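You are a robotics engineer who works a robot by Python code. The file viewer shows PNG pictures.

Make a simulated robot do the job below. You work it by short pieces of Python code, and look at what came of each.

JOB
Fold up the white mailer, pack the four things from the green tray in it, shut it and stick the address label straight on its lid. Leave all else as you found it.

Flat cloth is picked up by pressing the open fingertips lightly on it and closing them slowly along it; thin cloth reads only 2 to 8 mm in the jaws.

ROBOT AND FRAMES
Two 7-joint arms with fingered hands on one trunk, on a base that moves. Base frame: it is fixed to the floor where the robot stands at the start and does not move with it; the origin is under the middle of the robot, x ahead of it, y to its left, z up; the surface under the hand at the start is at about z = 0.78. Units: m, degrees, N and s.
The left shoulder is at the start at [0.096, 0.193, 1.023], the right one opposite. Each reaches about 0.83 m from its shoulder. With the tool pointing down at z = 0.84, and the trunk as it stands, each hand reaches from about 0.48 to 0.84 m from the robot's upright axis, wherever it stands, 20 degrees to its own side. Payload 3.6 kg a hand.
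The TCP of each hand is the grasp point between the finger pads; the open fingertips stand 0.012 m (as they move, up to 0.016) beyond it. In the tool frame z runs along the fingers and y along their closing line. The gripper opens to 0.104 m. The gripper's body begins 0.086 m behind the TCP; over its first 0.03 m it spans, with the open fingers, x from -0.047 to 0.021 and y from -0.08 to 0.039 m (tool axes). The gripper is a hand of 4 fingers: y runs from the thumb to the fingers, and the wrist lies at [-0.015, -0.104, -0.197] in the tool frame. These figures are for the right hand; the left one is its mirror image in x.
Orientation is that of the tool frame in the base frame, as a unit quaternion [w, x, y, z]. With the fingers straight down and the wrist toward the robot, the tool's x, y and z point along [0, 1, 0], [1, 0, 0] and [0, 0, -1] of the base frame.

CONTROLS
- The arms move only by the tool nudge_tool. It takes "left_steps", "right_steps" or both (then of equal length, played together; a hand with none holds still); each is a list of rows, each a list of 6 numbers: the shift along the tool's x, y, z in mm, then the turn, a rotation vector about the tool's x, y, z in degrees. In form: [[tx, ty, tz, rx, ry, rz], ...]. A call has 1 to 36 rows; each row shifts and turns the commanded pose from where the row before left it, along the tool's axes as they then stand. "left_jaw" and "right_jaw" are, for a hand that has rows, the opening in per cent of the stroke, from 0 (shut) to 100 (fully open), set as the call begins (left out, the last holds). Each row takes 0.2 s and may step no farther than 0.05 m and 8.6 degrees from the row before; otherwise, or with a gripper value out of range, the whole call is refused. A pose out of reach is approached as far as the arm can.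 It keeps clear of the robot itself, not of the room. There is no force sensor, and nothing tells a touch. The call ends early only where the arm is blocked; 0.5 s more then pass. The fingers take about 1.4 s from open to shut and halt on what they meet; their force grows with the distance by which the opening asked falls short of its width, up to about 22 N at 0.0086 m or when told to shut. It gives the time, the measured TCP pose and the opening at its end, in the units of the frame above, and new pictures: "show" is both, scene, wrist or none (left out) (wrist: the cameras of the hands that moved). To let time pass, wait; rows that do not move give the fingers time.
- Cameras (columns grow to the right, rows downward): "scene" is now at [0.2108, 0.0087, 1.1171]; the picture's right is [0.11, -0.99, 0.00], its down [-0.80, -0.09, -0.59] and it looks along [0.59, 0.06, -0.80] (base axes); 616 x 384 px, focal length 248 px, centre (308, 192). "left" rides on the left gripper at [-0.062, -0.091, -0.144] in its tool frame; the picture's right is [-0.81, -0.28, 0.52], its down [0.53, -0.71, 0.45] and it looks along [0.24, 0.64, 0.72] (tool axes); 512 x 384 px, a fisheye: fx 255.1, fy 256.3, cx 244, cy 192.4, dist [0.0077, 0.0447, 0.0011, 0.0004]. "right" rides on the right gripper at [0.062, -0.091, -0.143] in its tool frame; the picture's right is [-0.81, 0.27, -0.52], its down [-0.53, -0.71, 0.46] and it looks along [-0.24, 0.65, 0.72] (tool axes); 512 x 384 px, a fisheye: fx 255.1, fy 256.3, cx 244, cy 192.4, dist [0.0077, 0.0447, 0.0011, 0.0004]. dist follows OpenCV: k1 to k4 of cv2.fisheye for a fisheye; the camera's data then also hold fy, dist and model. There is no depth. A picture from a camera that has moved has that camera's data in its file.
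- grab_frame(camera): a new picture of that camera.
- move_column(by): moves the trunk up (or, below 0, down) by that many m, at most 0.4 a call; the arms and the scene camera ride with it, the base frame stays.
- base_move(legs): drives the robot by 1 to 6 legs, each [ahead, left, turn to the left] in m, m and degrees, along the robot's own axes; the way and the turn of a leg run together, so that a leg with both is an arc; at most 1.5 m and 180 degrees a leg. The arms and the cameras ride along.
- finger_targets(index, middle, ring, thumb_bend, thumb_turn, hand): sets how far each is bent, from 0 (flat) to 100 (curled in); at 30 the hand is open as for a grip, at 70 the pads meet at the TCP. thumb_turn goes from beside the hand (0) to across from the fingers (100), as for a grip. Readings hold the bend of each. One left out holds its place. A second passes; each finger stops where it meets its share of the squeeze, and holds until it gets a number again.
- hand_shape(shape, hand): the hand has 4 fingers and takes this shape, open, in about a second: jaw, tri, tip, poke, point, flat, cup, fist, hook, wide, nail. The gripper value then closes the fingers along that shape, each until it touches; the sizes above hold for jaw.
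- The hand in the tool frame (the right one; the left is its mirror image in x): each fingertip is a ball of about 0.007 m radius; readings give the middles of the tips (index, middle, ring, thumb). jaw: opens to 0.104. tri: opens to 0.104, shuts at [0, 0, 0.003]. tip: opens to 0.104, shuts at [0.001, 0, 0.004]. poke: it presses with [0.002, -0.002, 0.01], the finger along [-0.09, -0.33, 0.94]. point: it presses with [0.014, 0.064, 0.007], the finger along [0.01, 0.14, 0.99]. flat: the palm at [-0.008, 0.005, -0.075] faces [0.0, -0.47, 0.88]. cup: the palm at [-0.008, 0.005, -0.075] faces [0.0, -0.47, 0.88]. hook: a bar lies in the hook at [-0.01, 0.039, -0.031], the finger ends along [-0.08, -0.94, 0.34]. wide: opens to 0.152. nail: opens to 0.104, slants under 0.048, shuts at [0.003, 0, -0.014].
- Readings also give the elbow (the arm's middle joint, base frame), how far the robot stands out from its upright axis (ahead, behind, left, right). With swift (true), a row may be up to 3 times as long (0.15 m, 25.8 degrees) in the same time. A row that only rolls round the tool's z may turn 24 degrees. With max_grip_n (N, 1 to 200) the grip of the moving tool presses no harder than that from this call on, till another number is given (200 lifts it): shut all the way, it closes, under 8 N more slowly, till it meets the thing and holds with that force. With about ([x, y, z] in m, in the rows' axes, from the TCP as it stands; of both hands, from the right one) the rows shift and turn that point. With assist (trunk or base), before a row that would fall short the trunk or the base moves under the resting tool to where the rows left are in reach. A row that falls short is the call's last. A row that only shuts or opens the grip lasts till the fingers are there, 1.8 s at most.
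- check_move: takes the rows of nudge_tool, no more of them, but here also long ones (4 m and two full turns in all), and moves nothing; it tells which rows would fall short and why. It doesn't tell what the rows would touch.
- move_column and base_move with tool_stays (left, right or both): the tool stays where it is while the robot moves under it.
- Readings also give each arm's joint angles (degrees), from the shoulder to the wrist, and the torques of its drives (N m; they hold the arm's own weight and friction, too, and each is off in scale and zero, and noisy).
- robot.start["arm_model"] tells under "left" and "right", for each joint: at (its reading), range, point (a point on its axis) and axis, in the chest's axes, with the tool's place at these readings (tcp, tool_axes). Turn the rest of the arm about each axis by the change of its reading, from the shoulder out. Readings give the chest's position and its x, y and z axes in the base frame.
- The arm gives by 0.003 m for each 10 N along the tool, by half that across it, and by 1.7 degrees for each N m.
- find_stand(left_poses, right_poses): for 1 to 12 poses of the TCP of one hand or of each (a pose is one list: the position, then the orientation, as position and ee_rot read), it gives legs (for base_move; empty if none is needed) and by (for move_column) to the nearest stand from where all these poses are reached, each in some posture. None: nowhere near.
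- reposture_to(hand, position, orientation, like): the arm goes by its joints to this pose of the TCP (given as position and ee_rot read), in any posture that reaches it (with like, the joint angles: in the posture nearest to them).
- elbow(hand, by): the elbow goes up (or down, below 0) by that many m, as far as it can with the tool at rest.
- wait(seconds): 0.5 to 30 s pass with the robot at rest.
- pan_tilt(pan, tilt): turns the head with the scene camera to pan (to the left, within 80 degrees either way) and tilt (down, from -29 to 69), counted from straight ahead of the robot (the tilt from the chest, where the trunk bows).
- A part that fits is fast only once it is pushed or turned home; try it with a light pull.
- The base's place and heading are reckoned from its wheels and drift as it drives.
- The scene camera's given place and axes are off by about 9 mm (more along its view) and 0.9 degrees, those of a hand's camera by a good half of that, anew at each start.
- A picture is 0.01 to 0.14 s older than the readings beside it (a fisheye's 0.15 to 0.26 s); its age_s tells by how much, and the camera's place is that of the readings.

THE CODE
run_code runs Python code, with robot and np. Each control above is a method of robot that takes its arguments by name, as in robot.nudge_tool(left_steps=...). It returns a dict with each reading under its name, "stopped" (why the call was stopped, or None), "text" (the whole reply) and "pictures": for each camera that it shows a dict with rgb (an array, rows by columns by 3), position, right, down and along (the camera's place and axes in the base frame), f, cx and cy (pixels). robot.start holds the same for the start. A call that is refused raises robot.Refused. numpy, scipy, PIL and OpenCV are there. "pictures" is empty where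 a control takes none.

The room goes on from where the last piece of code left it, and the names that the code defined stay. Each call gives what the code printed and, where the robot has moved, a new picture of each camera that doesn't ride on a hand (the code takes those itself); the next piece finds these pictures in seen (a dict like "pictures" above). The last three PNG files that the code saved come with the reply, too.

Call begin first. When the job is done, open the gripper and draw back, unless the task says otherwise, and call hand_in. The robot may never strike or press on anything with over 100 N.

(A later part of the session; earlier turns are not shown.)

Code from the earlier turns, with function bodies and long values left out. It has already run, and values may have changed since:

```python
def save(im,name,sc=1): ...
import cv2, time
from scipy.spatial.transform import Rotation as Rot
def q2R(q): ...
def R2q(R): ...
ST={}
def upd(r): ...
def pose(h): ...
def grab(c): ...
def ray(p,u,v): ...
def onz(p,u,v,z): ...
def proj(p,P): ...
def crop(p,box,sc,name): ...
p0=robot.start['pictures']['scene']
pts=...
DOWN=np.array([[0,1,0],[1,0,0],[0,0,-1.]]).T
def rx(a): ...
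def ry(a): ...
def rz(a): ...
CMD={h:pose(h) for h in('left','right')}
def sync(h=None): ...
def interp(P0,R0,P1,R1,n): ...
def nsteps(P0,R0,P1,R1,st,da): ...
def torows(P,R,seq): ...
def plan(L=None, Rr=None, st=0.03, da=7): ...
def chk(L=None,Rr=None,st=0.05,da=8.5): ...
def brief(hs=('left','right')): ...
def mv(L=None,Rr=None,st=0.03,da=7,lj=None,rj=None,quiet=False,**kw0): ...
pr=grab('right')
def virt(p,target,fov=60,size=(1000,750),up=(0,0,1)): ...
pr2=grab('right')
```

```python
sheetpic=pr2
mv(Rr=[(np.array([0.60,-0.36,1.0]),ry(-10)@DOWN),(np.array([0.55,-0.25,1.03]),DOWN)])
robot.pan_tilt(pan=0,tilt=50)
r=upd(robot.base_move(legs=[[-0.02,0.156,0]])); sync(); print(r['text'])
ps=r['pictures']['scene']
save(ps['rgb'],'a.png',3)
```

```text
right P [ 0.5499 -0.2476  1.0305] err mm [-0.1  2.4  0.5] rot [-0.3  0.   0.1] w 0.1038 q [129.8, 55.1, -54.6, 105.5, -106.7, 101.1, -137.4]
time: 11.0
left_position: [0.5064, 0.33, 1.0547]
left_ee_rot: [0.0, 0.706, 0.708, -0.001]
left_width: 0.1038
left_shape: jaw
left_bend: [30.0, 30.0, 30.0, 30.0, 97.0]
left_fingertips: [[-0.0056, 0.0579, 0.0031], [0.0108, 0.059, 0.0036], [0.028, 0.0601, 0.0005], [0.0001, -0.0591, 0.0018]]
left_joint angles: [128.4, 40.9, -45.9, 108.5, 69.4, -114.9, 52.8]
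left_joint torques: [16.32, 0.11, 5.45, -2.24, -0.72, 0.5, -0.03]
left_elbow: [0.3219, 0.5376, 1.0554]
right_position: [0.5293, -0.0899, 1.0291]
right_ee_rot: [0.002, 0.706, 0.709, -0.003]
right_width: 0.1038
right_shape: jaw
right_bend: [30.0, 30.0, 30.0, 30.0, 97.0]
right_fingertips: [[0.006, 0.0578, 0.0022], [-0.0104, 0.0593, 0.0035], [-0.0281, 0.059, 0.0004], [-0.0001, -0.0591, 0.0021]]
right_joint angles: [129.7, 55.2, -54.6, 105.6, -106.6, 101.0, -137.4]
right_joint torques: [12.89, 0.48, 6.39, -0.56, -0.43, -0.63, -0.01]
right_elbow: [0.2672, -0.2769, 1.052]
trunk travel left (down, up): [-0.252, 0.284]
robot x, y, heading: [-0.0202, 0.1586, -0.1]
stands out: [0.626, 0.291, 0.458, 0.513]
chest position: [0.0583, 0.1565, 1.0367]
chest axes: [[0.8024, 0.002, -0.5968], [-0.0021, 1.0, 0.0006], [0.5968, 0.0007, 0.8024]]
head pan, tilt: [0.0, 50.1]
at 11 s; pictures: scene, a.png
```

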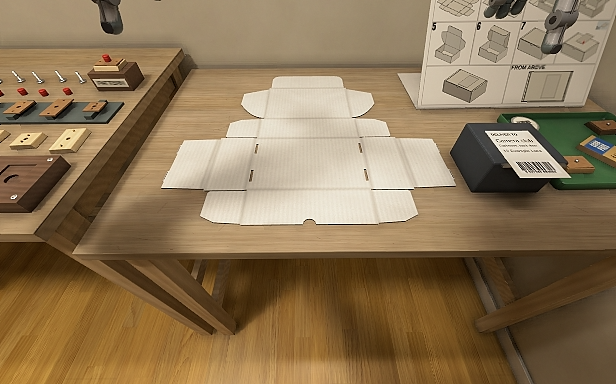

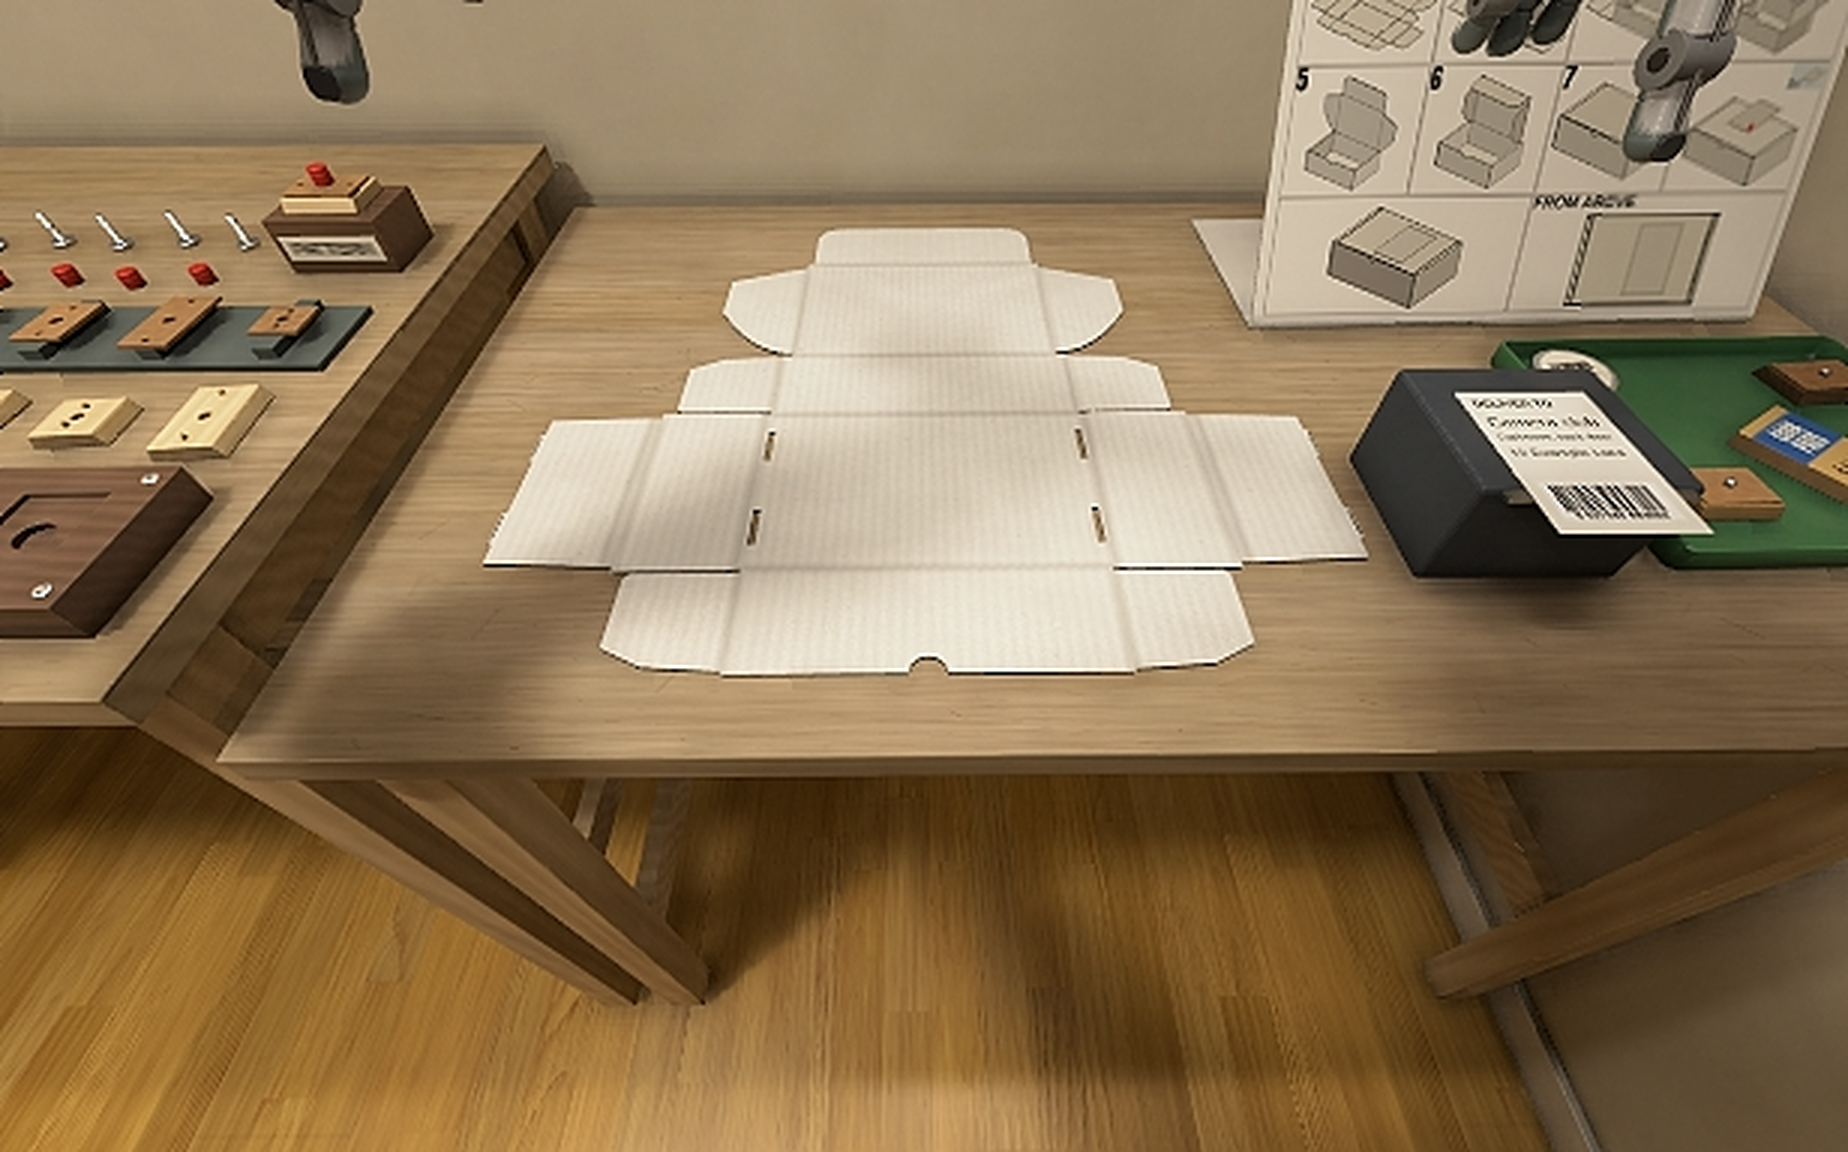

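```python
def ortho(p,z=0.783,xr=(0.34,0.98),yr=(-0.2,0.5),res=0.0005,grid=0.05):
    xs=np.arange(xr[1],xr[0],-res); ys=np.arange(yr[1],yr[0],-res)
    X,Y=np.meshgrid(xs,ys,indexing='ij')
    uv=proj(p,np.stack([X,Y,np.full_like(X,z)],-1)).astype('float32')
    im=cv2.remap(p['rgb'].astype('uint8'),uv[...,0],uv[...,1],cv2.INTER_CUBIC).copy()
    if grid:
        for x in np.arange(np.ceil(xr[0]/grid)*grid,xr[1],grid):
            i=int(round((xr[1]-x)/res)); cv2.putText(im,'%.2f'%x,(2,i-2),0,0.45,(255,0,0),1)
            for y in np.arange(np.ceil(yr[0]/grid)*grid,yr[1],grid):
                j=int(round((yr[1]-y)/res)); cv2.drawMarker(im,(j,i),(255,0,0),cv2.MARKER_CROSS,7,1)
        for y in np.arange(np.ceil(yr[0]/grid)*grid,yr[1],grid):
            j=int(round((yr[1]-y)/res)); cv2.putText(im,'%.2f'%y,(j-15,12),0,0.45,(255,0,0),1)
    return im
mv(L=(np.array([0.58,0.36,0.92]),DOWN),Rr=(np.array([0.58,-0.05,0.92]),DOWN))
pl=grab('left');pr=grab('right');ps=grab('scene')
save(ortho(pl),'l.png');save(ortho(pr),'r.png');save(ortho(ps),'a.png')
```

```text
left P [0.5792 0.3625 0.9195] err mm [-0.8  2.5 -0.5] rot [-0.1  0.1  0.2] w 0.1038 q [118.7, 50.2, -62.6, 104.9, 61.6, -88.2, 48.4]
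right P [ 0.581  -0.0472  0.9213] err mm [1.  2.8 1.3] rot [ 0.2 -0.   0.2] w 0.1038 q [117.8, 50.4, -61.2, 104.6, -118.6, 88.2, -132.7]
at 13 s; pictures: scene, l.png, r.png, a.png
```

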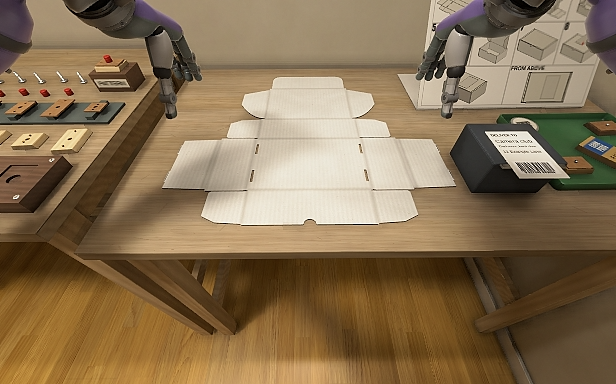

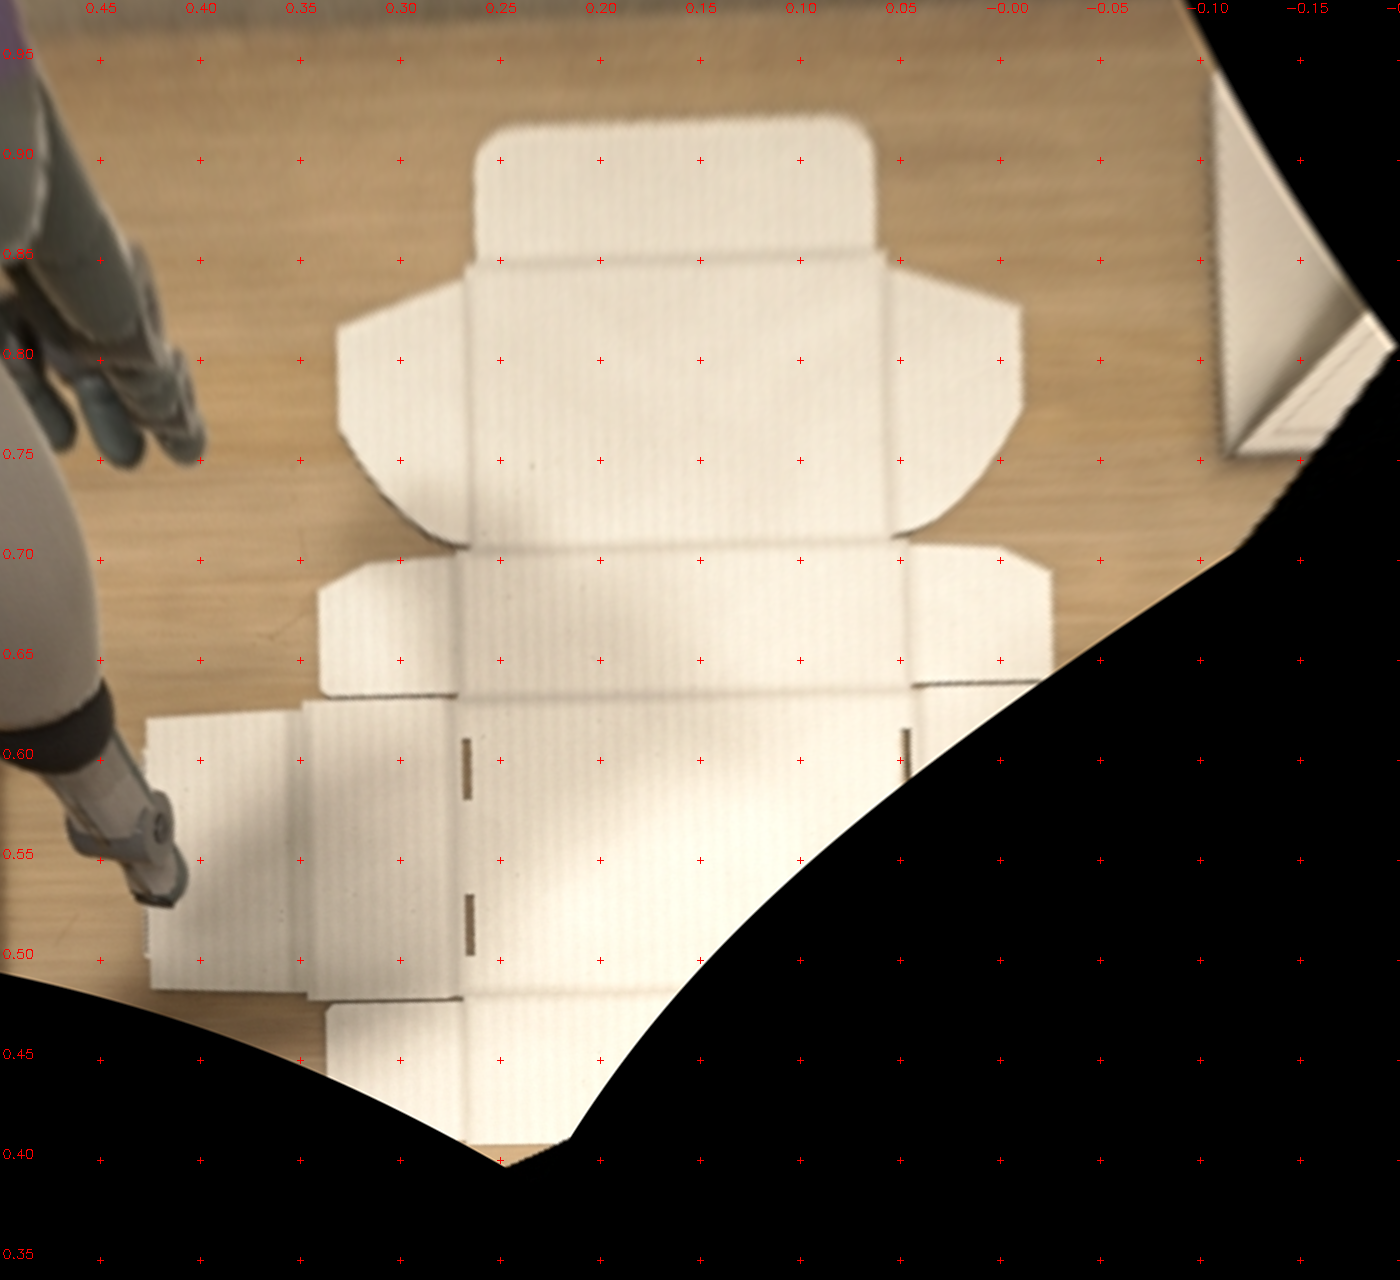

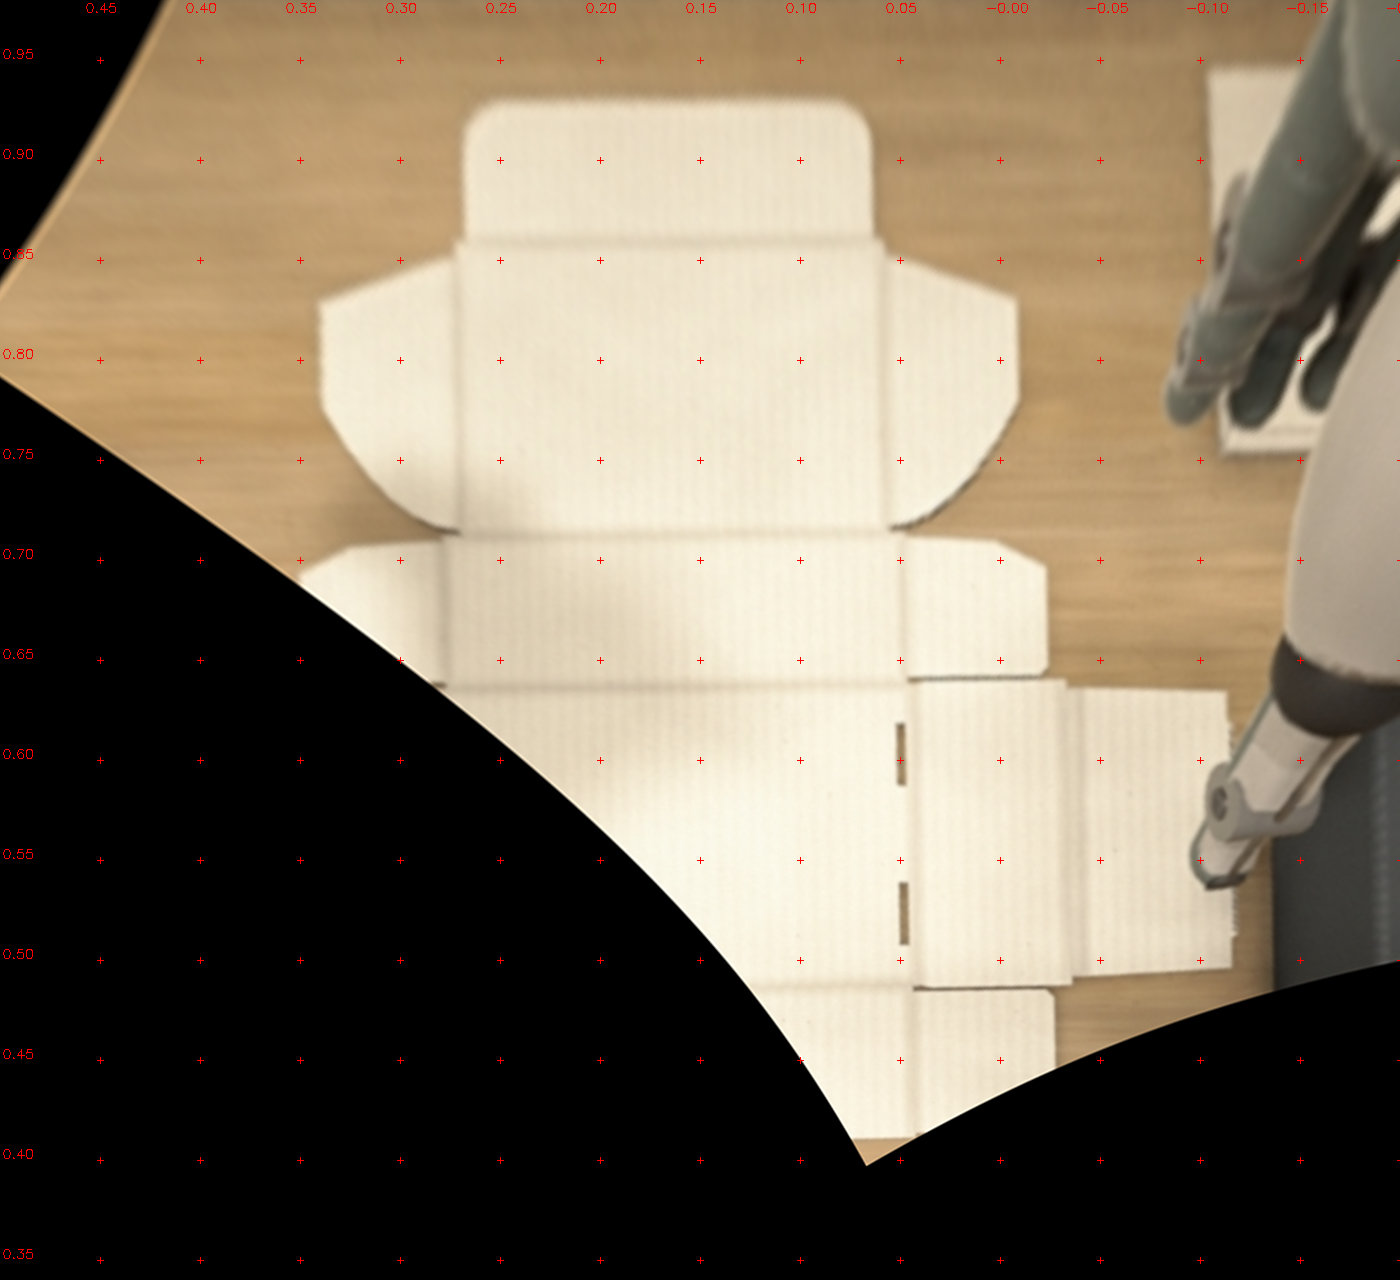

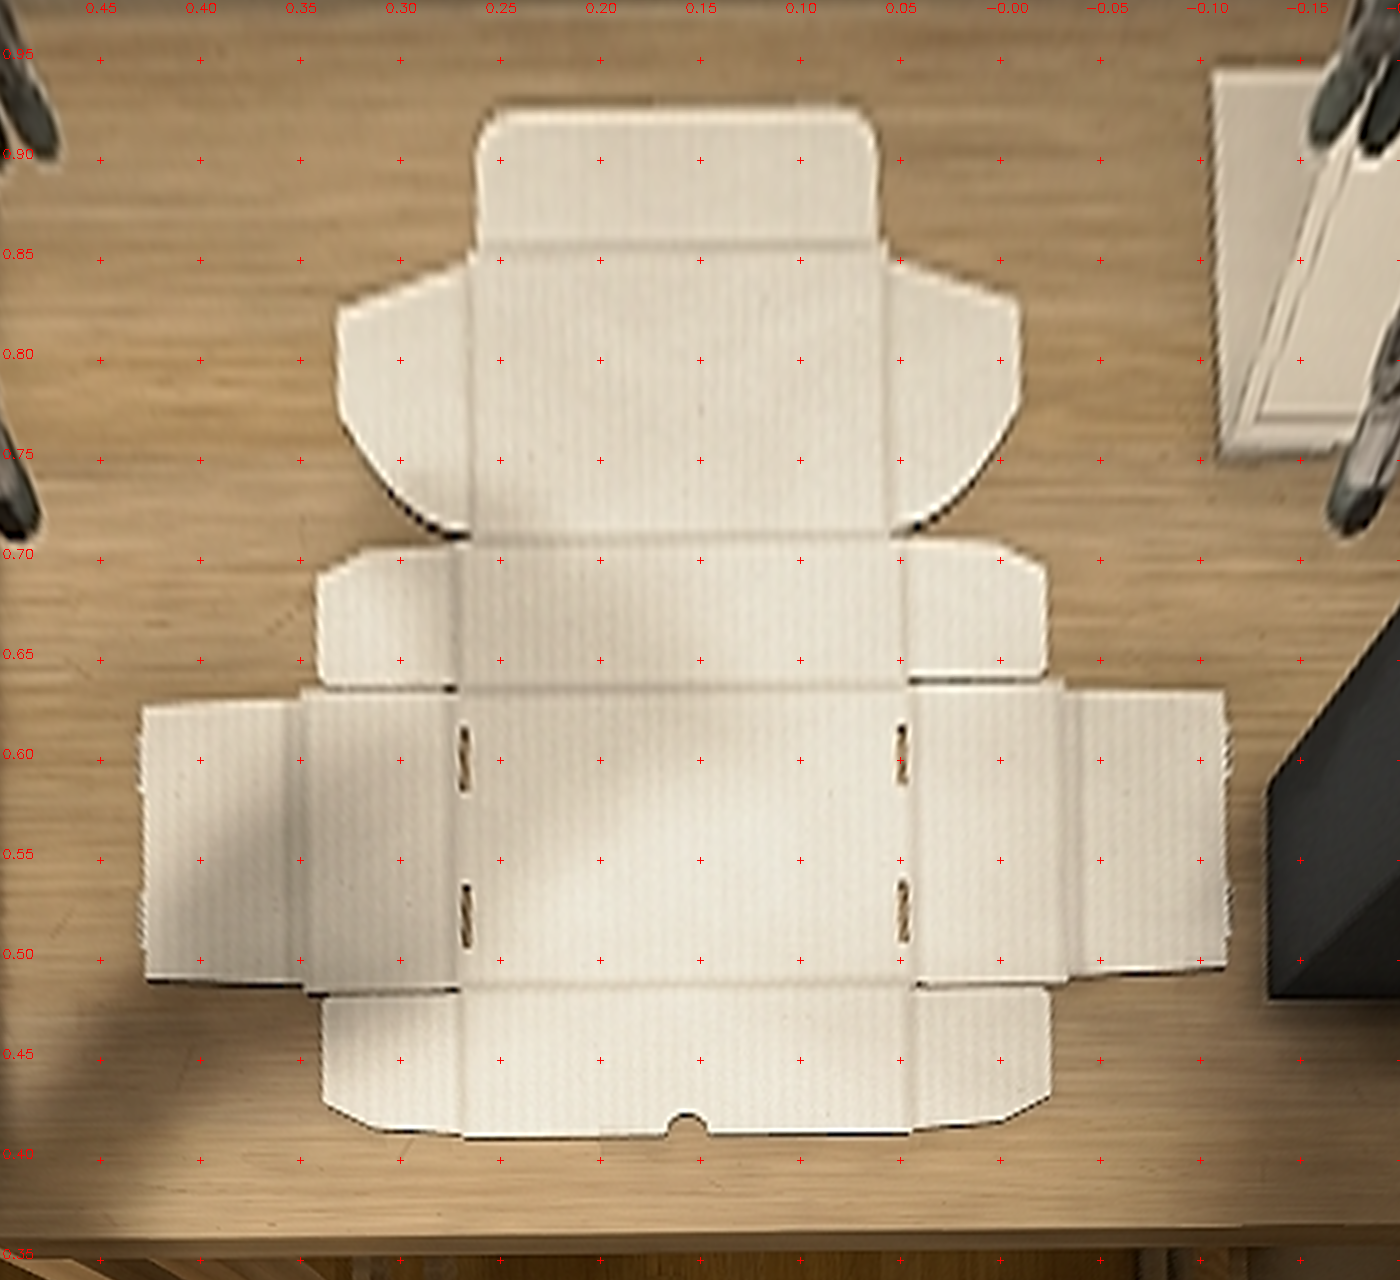

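```python
for i in range(4):
    mv(L=(CMD['left'][0]+[0,0,0.01*(-1)**i],None),Rr=(CMD['right'][0]+[0,0,0.01*(-1)**i],None)); print(ST['robot x, y, heading'],ST['chest position'])
r=upd(robot.hand_shape(shape='nail',hand='right'))
print(ST['right_fingertips'],ST['right_bend'],ST['right_width'])
mv(L=(np.array([0.55,0.40,0.95]),DOWN),Rr=(np.array([0.45,0.14,0.93]),rz(70)@DOWN),rj=40)
print(ST['right_fingertips'],ST['right_bend'],ST['right_width'])
robot.pan_tilt(pan=0,tilt=35)
ps=grab('scene');pr=grab('right');pl=grab('left')
crop(ps,(180,60,440,300),5,'a.png');crop(pr,(150,100,400,330),4,'r.png');save(pl['rgb'],'l.png',2)
```

```text
left P [0.5792 0.3615 0.931 ] err mm [-0.8  1.5  1. ] rot [-0.   0.   0.2] w 0.1038 q [119.8, 49.7, -62.0, 104.3, 62.4, -89.3, 47.9]
right P [ 0.5824 -0.0487  0.9287] err mm [ 2.4  1.3 -1.3] rot [ 0.2 -0.   0.3] w 0.1038 q [118.8, 50.1, -60.8, 104.1, -117.9, 89.2, -133.1]
[-0.0203, 0.159, -0.1] [0.0584, 0.1576, 1.038]
left P [0.5791 0.3619 0.9194] err mm [-0.9  1.9 -0.6] rot [0.2 0.  0.3] w 0.1038 q [118.6, 50.0, -62.3, 104.9, 61.5, -88.5, 48.3]
right P [ 0.5824 -0.0487  0.9208] err mm [2.4 1.3 0.8] rot [ 0.1 -0.1  0.2] w 0.1038 q [117.7, 50.6, -61.1, 104.7, -118.5, 88.2, -132.8]
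[-0.0203, 0.159, -0.1] [0.0585, 0.1576, 1.038]
left P [0.5799 0.3618 0.931 ] err mm [-0.1  1.8  1. ] rot [ 0.1 -0.1  0.2] w 0.1038 q [119.6, 49.6, -61.7, 104.4, 62.2, -89.4, 47.9]
right P [ 0.5823 -0.0484  0.9302] err mm [2.3 1.6 0.2] rot [ 0.2 -0.   0.3] w 0.1038 q [118.8, 50.2, -60.7, 104.1, -117.8, 89.2, -133.3]
[-0.0203, 0.159, -0.1] [0.0583, 0.1577, 1.038]
left P [0.5778 0.3599 0.919 ] err mm [-2.2 -0.1 -1. ] rot [ 0.1 -0.1  0.3] w 0.1038 q [118.3, 49.9, -62.0, 105.3, 61.3, -88.7, 48.7]
right P [ 0.5807 -0.0471  0.9209] err mm [0.7 2.9 0.9] rot [ 0.1 -0.1  0.2] w 0.1038 q [117.7, 50.4, -61.1, 104.7, -118.7, 88.3, -132.6]
[-0.0203, 0.159, -0.1] [0.0583, 0.1576, 1.038]
[[-0.0002, 0.058, 0.0018], [-0.0085, -0.0042, -0.0427], [-0.0256, -0.0073, -0.0507], [-0.0001, -0.0591, 0.0021]] [31.0, 90.0, 93.0, 30.0, 97.0] 0.0978
left P [0.5491 0.4    0.9495] err mm [-0.9  0.  -0.5] rot [ 0.1 -0.1  0.2] w 0.1038 q [120.0, 57.2, -57.7, 109.3, 67.2, -91.5, 45.3]
right P [0.4544 0.1324 0.9311] err mm [ 4.4 -7.6  1.1] rot [ 0.1 -0.1 -3.1] w 0.0417 q [118.9, 39.3, -60.0, 114.8, -90.1, 78.3, -172.3]
[[0.0029, 0.0286, -0.0144], [-0.0088, -0.0041, -0.0477], [-0.0244, -0.0071, -0.0551], [0.0014, -0.0276, -0.0151]] [64.0, 93.0, 95.0, 42.0, 100.0] 0.0417
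at 20 s; pictures: scene, a.png, r.png, l.png
```

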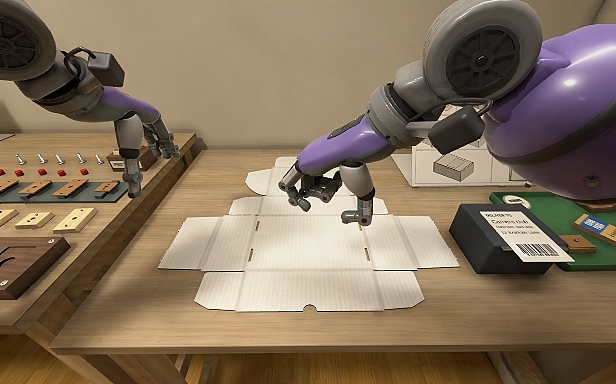

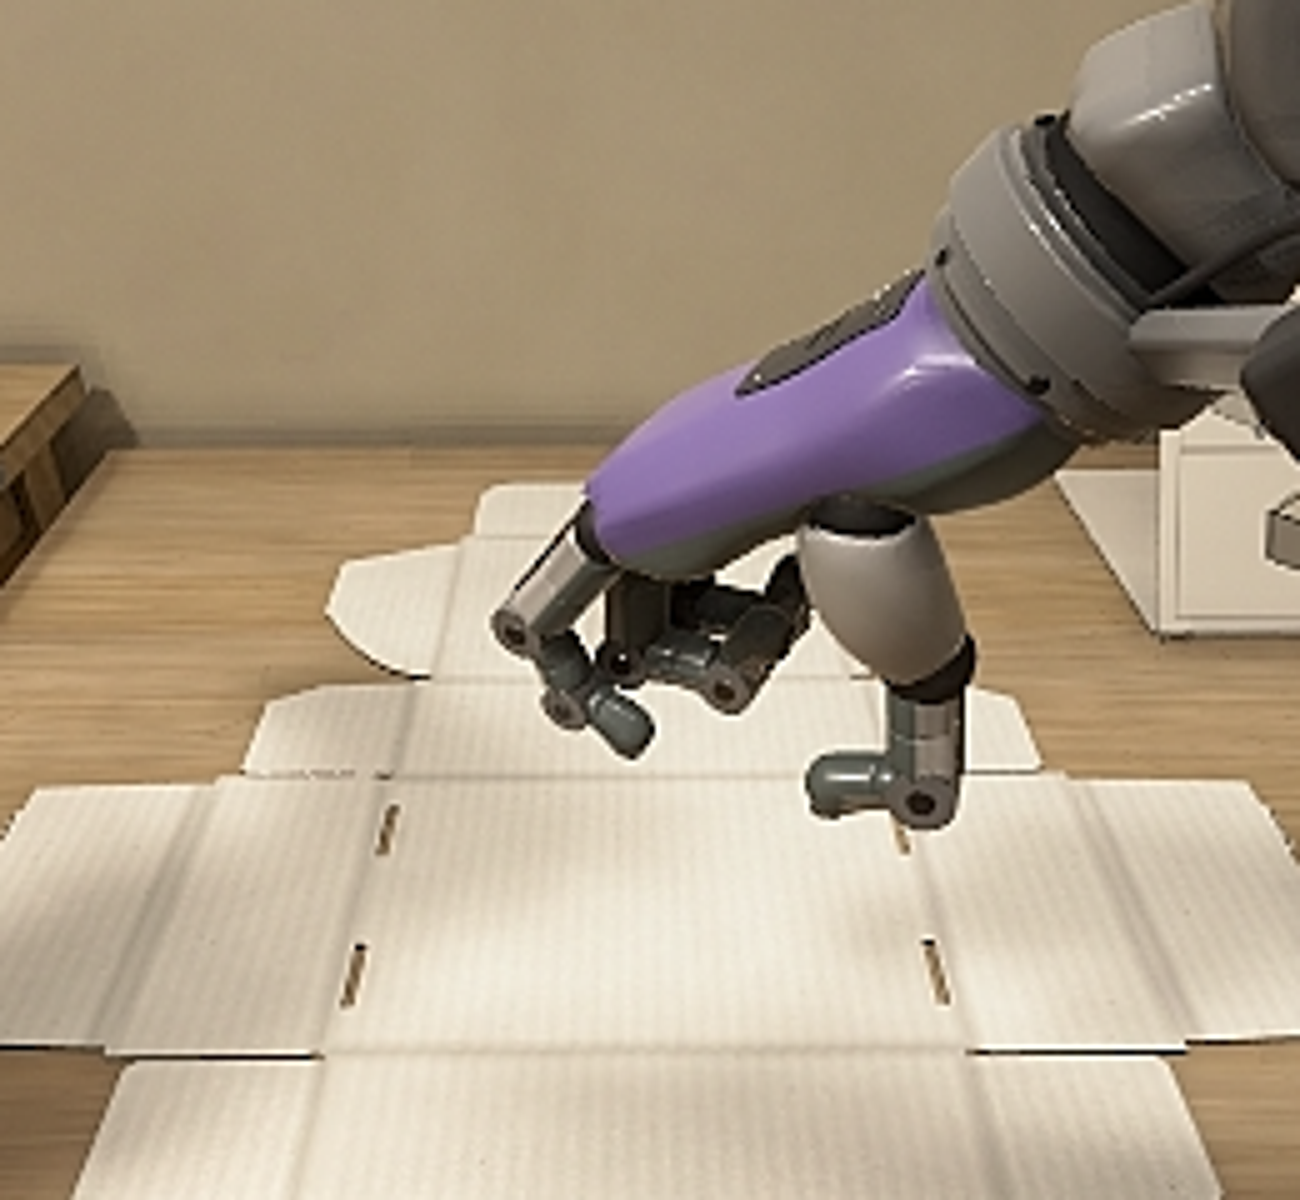

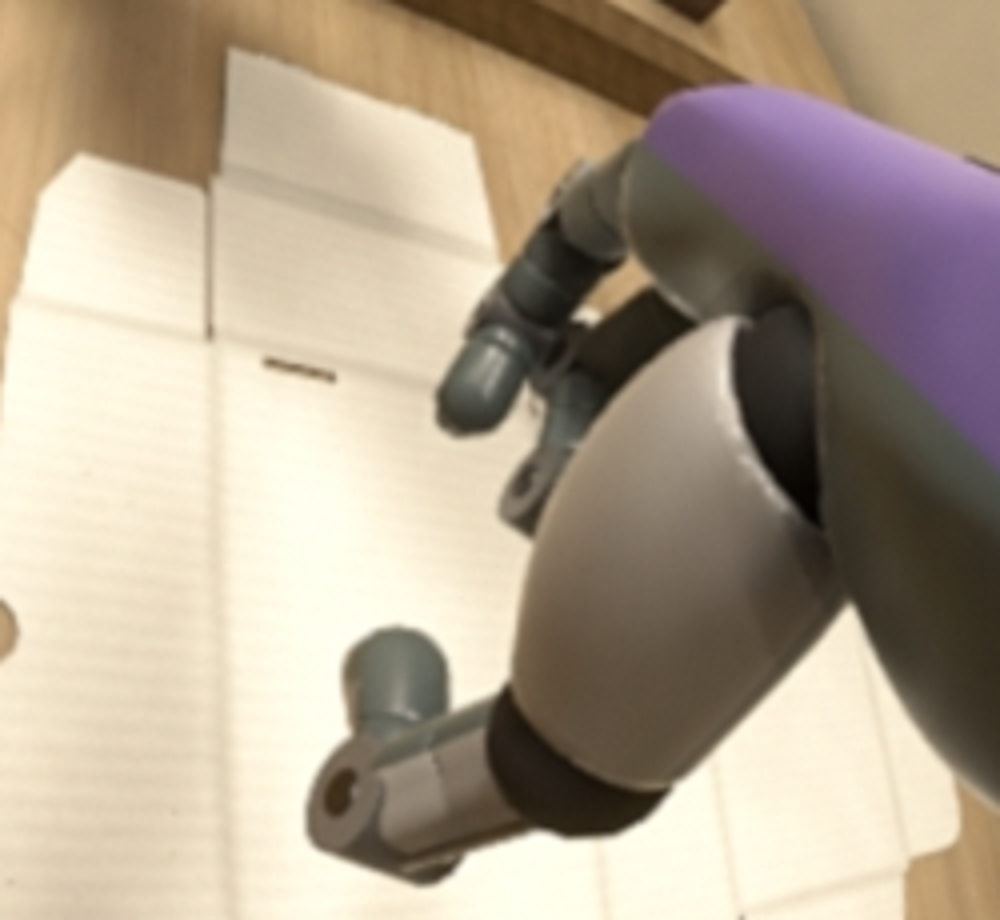

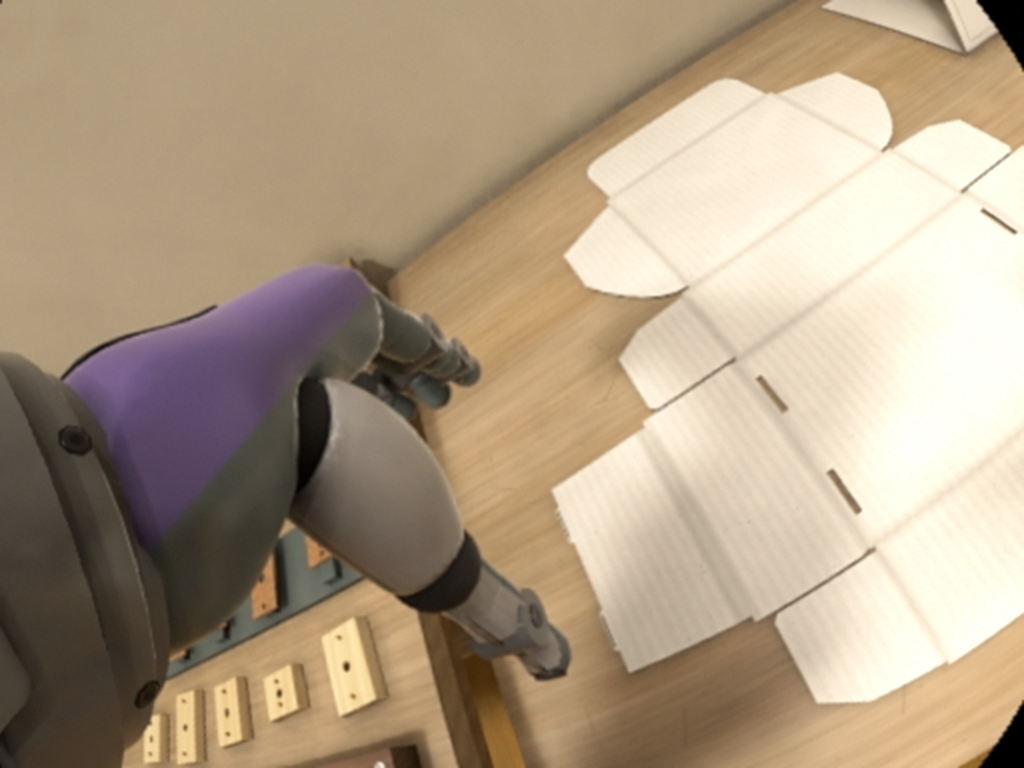

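```python
r=robot.check_move(right_steps=[[0,0,0,0,0,0]],left_steps=[[0,0,0,0,0,0]]); print(r); print(CMD)
AM=robot.start['arm_model']
def chest():
    return np.array(ST['chest position']),np.array(ST['chest axes']).T
def fk(h,q,ch=None,full=False):
    m=AM[h]; Pc,Rc=ch if ch is not None else chest()
    R=np.eye(3); t=np.zeros(3); pts=[];axs=[]
    for i in range(7):
        a=np.array(m['axis'][i]); a=a/np.linalg.norm(a); p=np.array(m['point'][i])
        pts.append(Pc+Rc@(R@p+t)); axs.append(Rc@R@a)
        Ri=Rot.from_rotvec(a*np.radians(q[i]-m['at'][i])).as_matrix()
        t=R@(p-Ri@p)+t; R=R@Ri
    P=Pc+Rc@(R@np.array(m['tcp'])+t); Rt=Rc@R@np.array(m['tool_axes']).T
    if full: return P,Rt,np.array(pts),np.array(axs)
    return P,Rt
for h in('left','right'):
    P,R=fk(h,ST[h+'_joint angles']); print(P,pose(h)[0]); print(R-pose(h)[1])
def ik(h,P,R,q0,ch=None,it=150,qn=None):
    q=np.array(q0,float); rg=np.array(AM[h]['range'])
    for k in range(it):
        p,r,pts,axs=fk(h,q,ch,True)
        e=np.r_[P-p,0.3*Rot.from_matrix(R@r.T).as_rotvec()]
        if np.linalg.norm(e)<2e-4: break
        J=np.r_[np.cross(axs,p-pts).T,0.3*axs.T]
        w=np.ones(7)
        for _ in range(3):
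            Jw=J*w
            dq=Jw.T@np.linalg.solve(Jw@Jw.T+1e-4*np.eye(6),e)
            bad=((q<=rg[:,0]+1.01)&(dq<0))|((q>=rg[:,1]-1.01)&(dq>0))
            if not bad.any(): break
            w[bad]=0
        dq=np.degrees(dq); m=np.abs(dq).max()
        if m>10: dq*=10/m
        q=np.clip(q+dq,rg[:,0]+1,rg[:,1]-1)
    return q,np.linalg.norm(e)
print(ik('right',np.array([0.55,-0.05,1.0]),DOWN,[118,50,-61,105,62,-88,48]))
```

```text
{'stopped': None, 'text': 'every row is in reach\nleft fingertips at the last pose, as now bent (base frame): [[0.608, 0.394, 0.947], [0.609, 0.411, 0.946], [0.61, 0.428, 0.95], [0.491, 0.4, 0.948]]\nright fingertips at the last pose, as now bent (base frame): [[0.465, 0.159, 0.943], [0.463, 0.125, 0.976], [0.476, 0.116, 0.984], [0.444, 0.107, 0.944]]', 'every row is in reach': '', 'left fingertips at the last pose, as now bent (base frame)': [[0.608, 0.394, 0.947], [0.609, 0.411, 0.946], [0.61, 0.428, 0.95], [0.491, 0.4, 0.948]], 'right fingertips at the last pose, as now bent (base frame)': [[0.465, 0.159, 0.943], [0.463, 0.125, 0.976], [0.476, 0.116, 0.984], [0.444, 0.107, 0.944]], 'pictures': {}}
{'left': (array([0.55, 0.4 , 0.95]), array([[-0.,  1.,  0.],
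       [ 1., -0., -0.],
       [ 0., -0., -1.]])), 'right': (array([0.45, 0.14, 0.93]), array([[-0.9397,  0.342 , -0.    ],
       [ 0.342 ,  0.9397,  0.    ],
       [ 0.    , -0.    , -1.    ]]))}
[0.5482 0.4    0.9487] [0.5491 0.4    0.9495]
[[-0.0002  0.     -0.0028]
 [ 0.      0.0002 -0.0013]
 [-0.0013 -0.0028 -0.    ]]
[0.4548 0.1341 0.9302] [0.4544 0.1324 0.9311]
[[ 0.001   0.0023  0.0006]
 [ 0.0023 -0.001   0.0025]
 [ 0.0005  0.0025 -0.    ]]
(array([127.4369,  49.8561, -57.2536, 105.2815,  68.9754, -98.9273,  47.2406]), np.float64(7.797106273856178e-07))
at 20 s; pictures: scene
```

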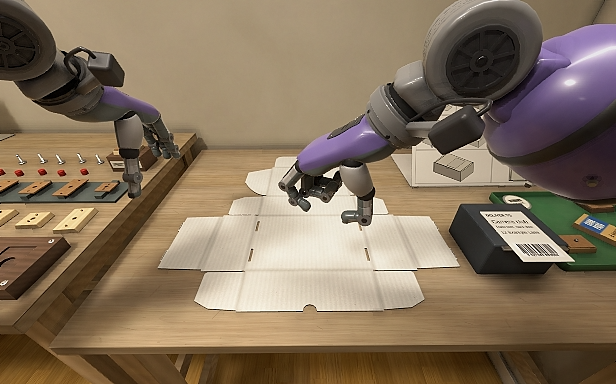

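```python
sync('right')
def mv(L=None,Rr=None,st=0.03,da=7,lj=None,rj=None,quiet=False,**kw0):
    seq=plan(L,Rr,st,da); n=len(next(iter(seq.values())))
    for i in range(0,n,36):
        kw=dict(kw0)
        for k,v in seq.items(): kw[k+'_steps']=torows(*CMD[k],v[i:i+36])
        if i==0:
            if lj is not None: kw['left_jaw']=lj
            if rj is not None: kw['right_jaw']=rj
        r=upd(robot.nudge_tool(**kw))
        for k,v in seq.items(): CMD[k]=v[i:i+36][-1]
        extra=[l for l in r['text'].split('\n') if not l.startswith(('time','left_','right_','trunk travel','robot x','stands out','chest','head pan'))]
        if extra: print('NOTE',extra)
        if r['stopped'] or any('short' in e for e in extra):
            print('STOPPED',r['stopped']); brief(seq.keys())
            for k in seq: sync(k)
            return False
    if not quiet: brief(seq.keys())
    return True
mv(Rr=[(np.array([0.52,0.05,0.99]),rz(45)@ry(-10)@DOWN),(np.array([0.62,0.08,1.02]),rz(35)@ry(-50)@DOWN)])
q=np.array(ST['right_joint angles']); q2=q.copy(); q2[4]+=180;q2[5]*=-1;q2[6]+=180
print(q,q2)
```

```text
NOTE ["right joints allow a turn about the tool's z of: [360.0, -10.0]"]
right P [0.623  0.0793 1.0192] err mm [ 3.  -0.7 -0.8] rot [ 0.1 -0.1  0.1] w 0.0418 q [99.2, 48.9, -46.5, 113.2, -135.6, 35.6, -147.5]
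[  99.2   48.9  -46.5  113.2 -135.6   35.6 -147.5] [ 99.2  48.9 -46.5 113.2  44.4 -35.6  32.5]
at 23 s; pictures: scene
```

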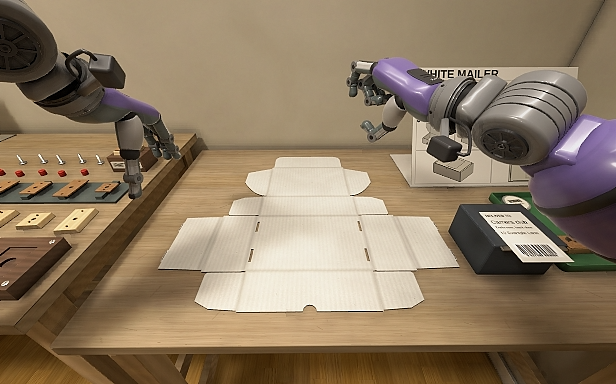

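```python
P,R=CMD['right']
try:
    r=upd(robot.reposture_to(hand='right',position=[float(x) for x in P],orientation=R2q(R),like=[float(x) for x in q2]))
    print(r['text'])
except robot.Refused as e: print(e)
brief()
```

```text
time: 27.0
left_position: [0.5492, 0.4003, 0.9492]
left_ee_rot: [0.0, 0.705, 0.709, 0.001]
left_width: 0.1038
left_shape: jaw
left_bend: [30.0, 30.0, 30.0, 30.0, 97.0]
left_fingertips: [[-0.0056, 0.0579, 0.0031], [0.0108, 0.059, 0.0036], [0.028, 0.0601, 0.0005], [0.0001, -0.0591, 0.0018]]
left_joint angles: [119.4, 57.3, -58.0, 109.4, 66.9, -90.9, 45.4]
left_joint torques: [15.27, 1.91, 7.03, -1.74, -0.65, 0.7, 0.0]
left_elbow: [0.2635, 0.6012, 1.0177]
right_position: [0.6201, 0.0816, 1.0201]
right_ee_rot: [0.194, 0.42, 0.804, 0.373]
right_width: 0.0418
right_shape: nail
right_bend: [64.0, 93.0, 95.0, 42.0, 100.0]
right_fingertips: [[0.0029, 0.0286, -0.0144], [-0.0088, -0.0041, -0.0477], [-0.0244, -0.0071, -0.0551], [0.0014, -0.0276, -0.0151]]
right_joint angles: [115.3, 55.4, -68.2, 113.6, 35.5, -27.8, 51.5]
right_joint torques: [14.1, 1.46, 7.43, 0.21, -0.26, 0.82, -0.03]
right_elbow: [0.2717, -0.2764, 1.0012]
trunk travel left (down, up): [-0.252, 0.284]
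robot x, y, heading: [-0.0203, 0.159, -0.1]
stands out: [0.664, 0.291, 0.518, 0.507]
chest position: [0.0582, 0.1576, 1.0391]
chest axes: [[0.8036, 0.0017, -0.5951], [-0.0021, 1.0, 0.0], [0.5951, 0.0013, 0.8036]]
head pan, tilt: [0.0, 35.1]
left P [0.5492 0.4003 0.9492] err mm [-0.8  0.3 -0.8] rot [ 0.1 -0.1  0.3] w 0.1038 q [119.4, 57.3, -58.0, 109.4, 66.9, -90.9, 45.4]
right P [0.6201 0.0816 1.0201] err mm [0.1 1.6 0.1] rot [-0.1  0.3 -0.1] w 0.0418 q [115.3, 55.4, -68.2, 113.6, 35.5, -27.8, 51.5]
at 27 s; pictures: scene
```

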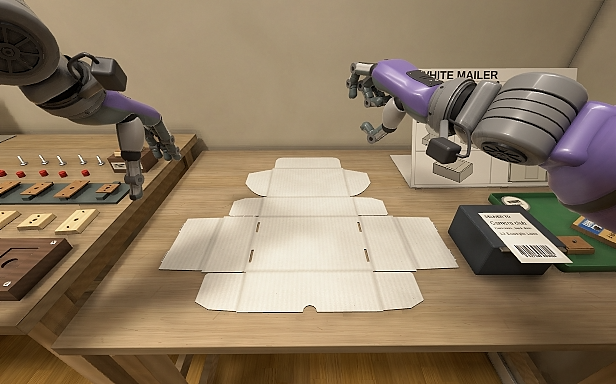

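```python
mv(Rr=[(np.array([0.52,0.10,0.97]),rz(60)@ry(-20)@DOWN),(np.array([0.42,0.17,0.93]),rx(0)@rz(90)@DOWN)])
def toolview(p,h,yr=(-0.16,0.13),zr=(-0.2,0.04),x=0,res=0.0005):
    P,R=pose(h)
    ys=np.arange(yr[1],yr[0],-res); zs=np.arange(zr[0],zr[1],res)
    Z,Y=np.meshgrid(zs,ys,indexing='ij')
    W=P+np.stack([np.full_like(Y,x),Y,Z],-1)@R.T
    uv=proj(p,W).astype('float32')
    im=cv2.remap(p['rgb'].astype('uint8'),uv[...,0],uv[...,1],cv2.INTER_CUBIC).copy()
    for y in np.arange(-0.15,0.13,0.05):
        for z in np.arange(-0.2,0.04,0.05):
            cv2.drawMarker(im,(int(round((yr[1]-y)/res)),int(round((z-zr[0])/res))),(255,0,0),cv2.MARKER_CROSS,7,1)
    for t in ST[h+'_fingertips']:
        cv2.circle(im,(int(round((yr[1]-t[1])/res)),int(round((t[2]-zr[0])/res))),int(0.007/res),(0,255,0),1)
    return im
def jaw(h,v,n=1,**kw):
    return upd(robot.nudge_tool(**{h+'_steps':[[0]*6]*n,h+'_jaw':v},**kw))
ims=[]
for sh,j in[('nail',45),('nail',0),('jaw',100),('jaw',0),('poke',None),('point',None),('flat',None),('hook',None),('wide',None)]:
    if ST['right_shape']!=sh: upd(robot.hand_shape(shape=sh,hand='right'))
    if j is not None: jaw('right',j)
    print(sh,j,ST['right_fingertips'],ST['right_bend'],ST['right_width'])
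    ims.append(toolview(grab('scene'),'right'))
save(np.vstack([np.hstack(ims[i:i+3]) for i in(0,3,6)]),'a.png')
```

```text
NOTE ["right joints allow a turn about the tool's z of: [190.0, -150.0]"]
right P [0.4214 0.1701 0.9285] err mm [ 1.4  0.1 -1.5] rot [0.2 0.1 0. ] w 0.0418 q [139.1, 37.9, -87.1, 111.0, 114.2, -60.6, -18.0]
nail 45 [[0.0018, 0.0299, -0.014], [-0.0088, -0.0041, -0.0477], [-0.0244, -0.0071, -0.0551], [0.0013, -0.0308, -0.0153]] [61.0, 93.0, 95.0, 39.0, 100.0] 0.0461
nail 0 [[0.0041, 0.0047, -0.0129], [-0.0088, -0.0041, -0.0477], [-0.0244, -0.0071, -0.0551], [0.0026, -0.0076, -0.014]] [76.0, 93.0, 95.0, 51.0, 100.0] 0.0001
jaw 100 [[0.0055, 0.0582, 0.0032], [-0.0112, 0.0591, 0.0037], [-0.0276, 0.0598, -0.0004], [0.0, -0.0589, 0.002]] [31.0, 30.0, 30.0, 34.0, 98.0] 0.0957
jaw 0 [[0.0069, 0.0037, 0.005], [-0.0108, 0.0028, 0.0037], [-0.028, 0.0039, -0.0008], [0.0005, -0.0075, 0.0026]] [70.0, 71.0, 71.0, 70.0, 100.0] 0.0001
poke None [[0.0018, 0.0029, 0.0031], [-0.009, -0.0043, -0.042], [-0.0253, -0.0075, -0.0492], [0.0108, 0.0009, -0.0388]] [70.0, 90.0, 91.0, 100.0, 94.0] 0.0001
point None [[0.0144, 0.0626, 0.0009], [-0.009, -0.0068, -0.0547], [-0.0238, -0.0102, -0.0587], [0.0192, 0.0338, -0.0279]] [26.0, 98.0, 98.0, 99.0, 59.0] 0.0001
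flat None [[0.0111, 0.0928, -0.0197], [-0.0109, 0.0997, -0.0119], [-0.0318, 0.0881, -0.0148], [0.0405, 0.0561, -0.0469]] [2.0, 5.0, 8.0, 34.0, 8.0] 0.0001
hook None [[0.0085, 0.0359, -0.0147], [-0.011, 0.0411, -0.0078], [-0.0285, 0.0345, -0.015], [0.0494, 0.0501, -0.0428]] [56.0, 48.0, 54.0, 75.0, 11.0] 0.0401
wide None [[0.0061, 0.0817, -0.014], [-0.0104, 0.0763, -0.0106], [-0.0266, 0.0774, -0.0145], [0.008, -0.0761, -0.0094]] [15.0, 20.0, 18.0, 1.0, 79.0] 0.1271
at 46 s; pictures: scene, a.png
```

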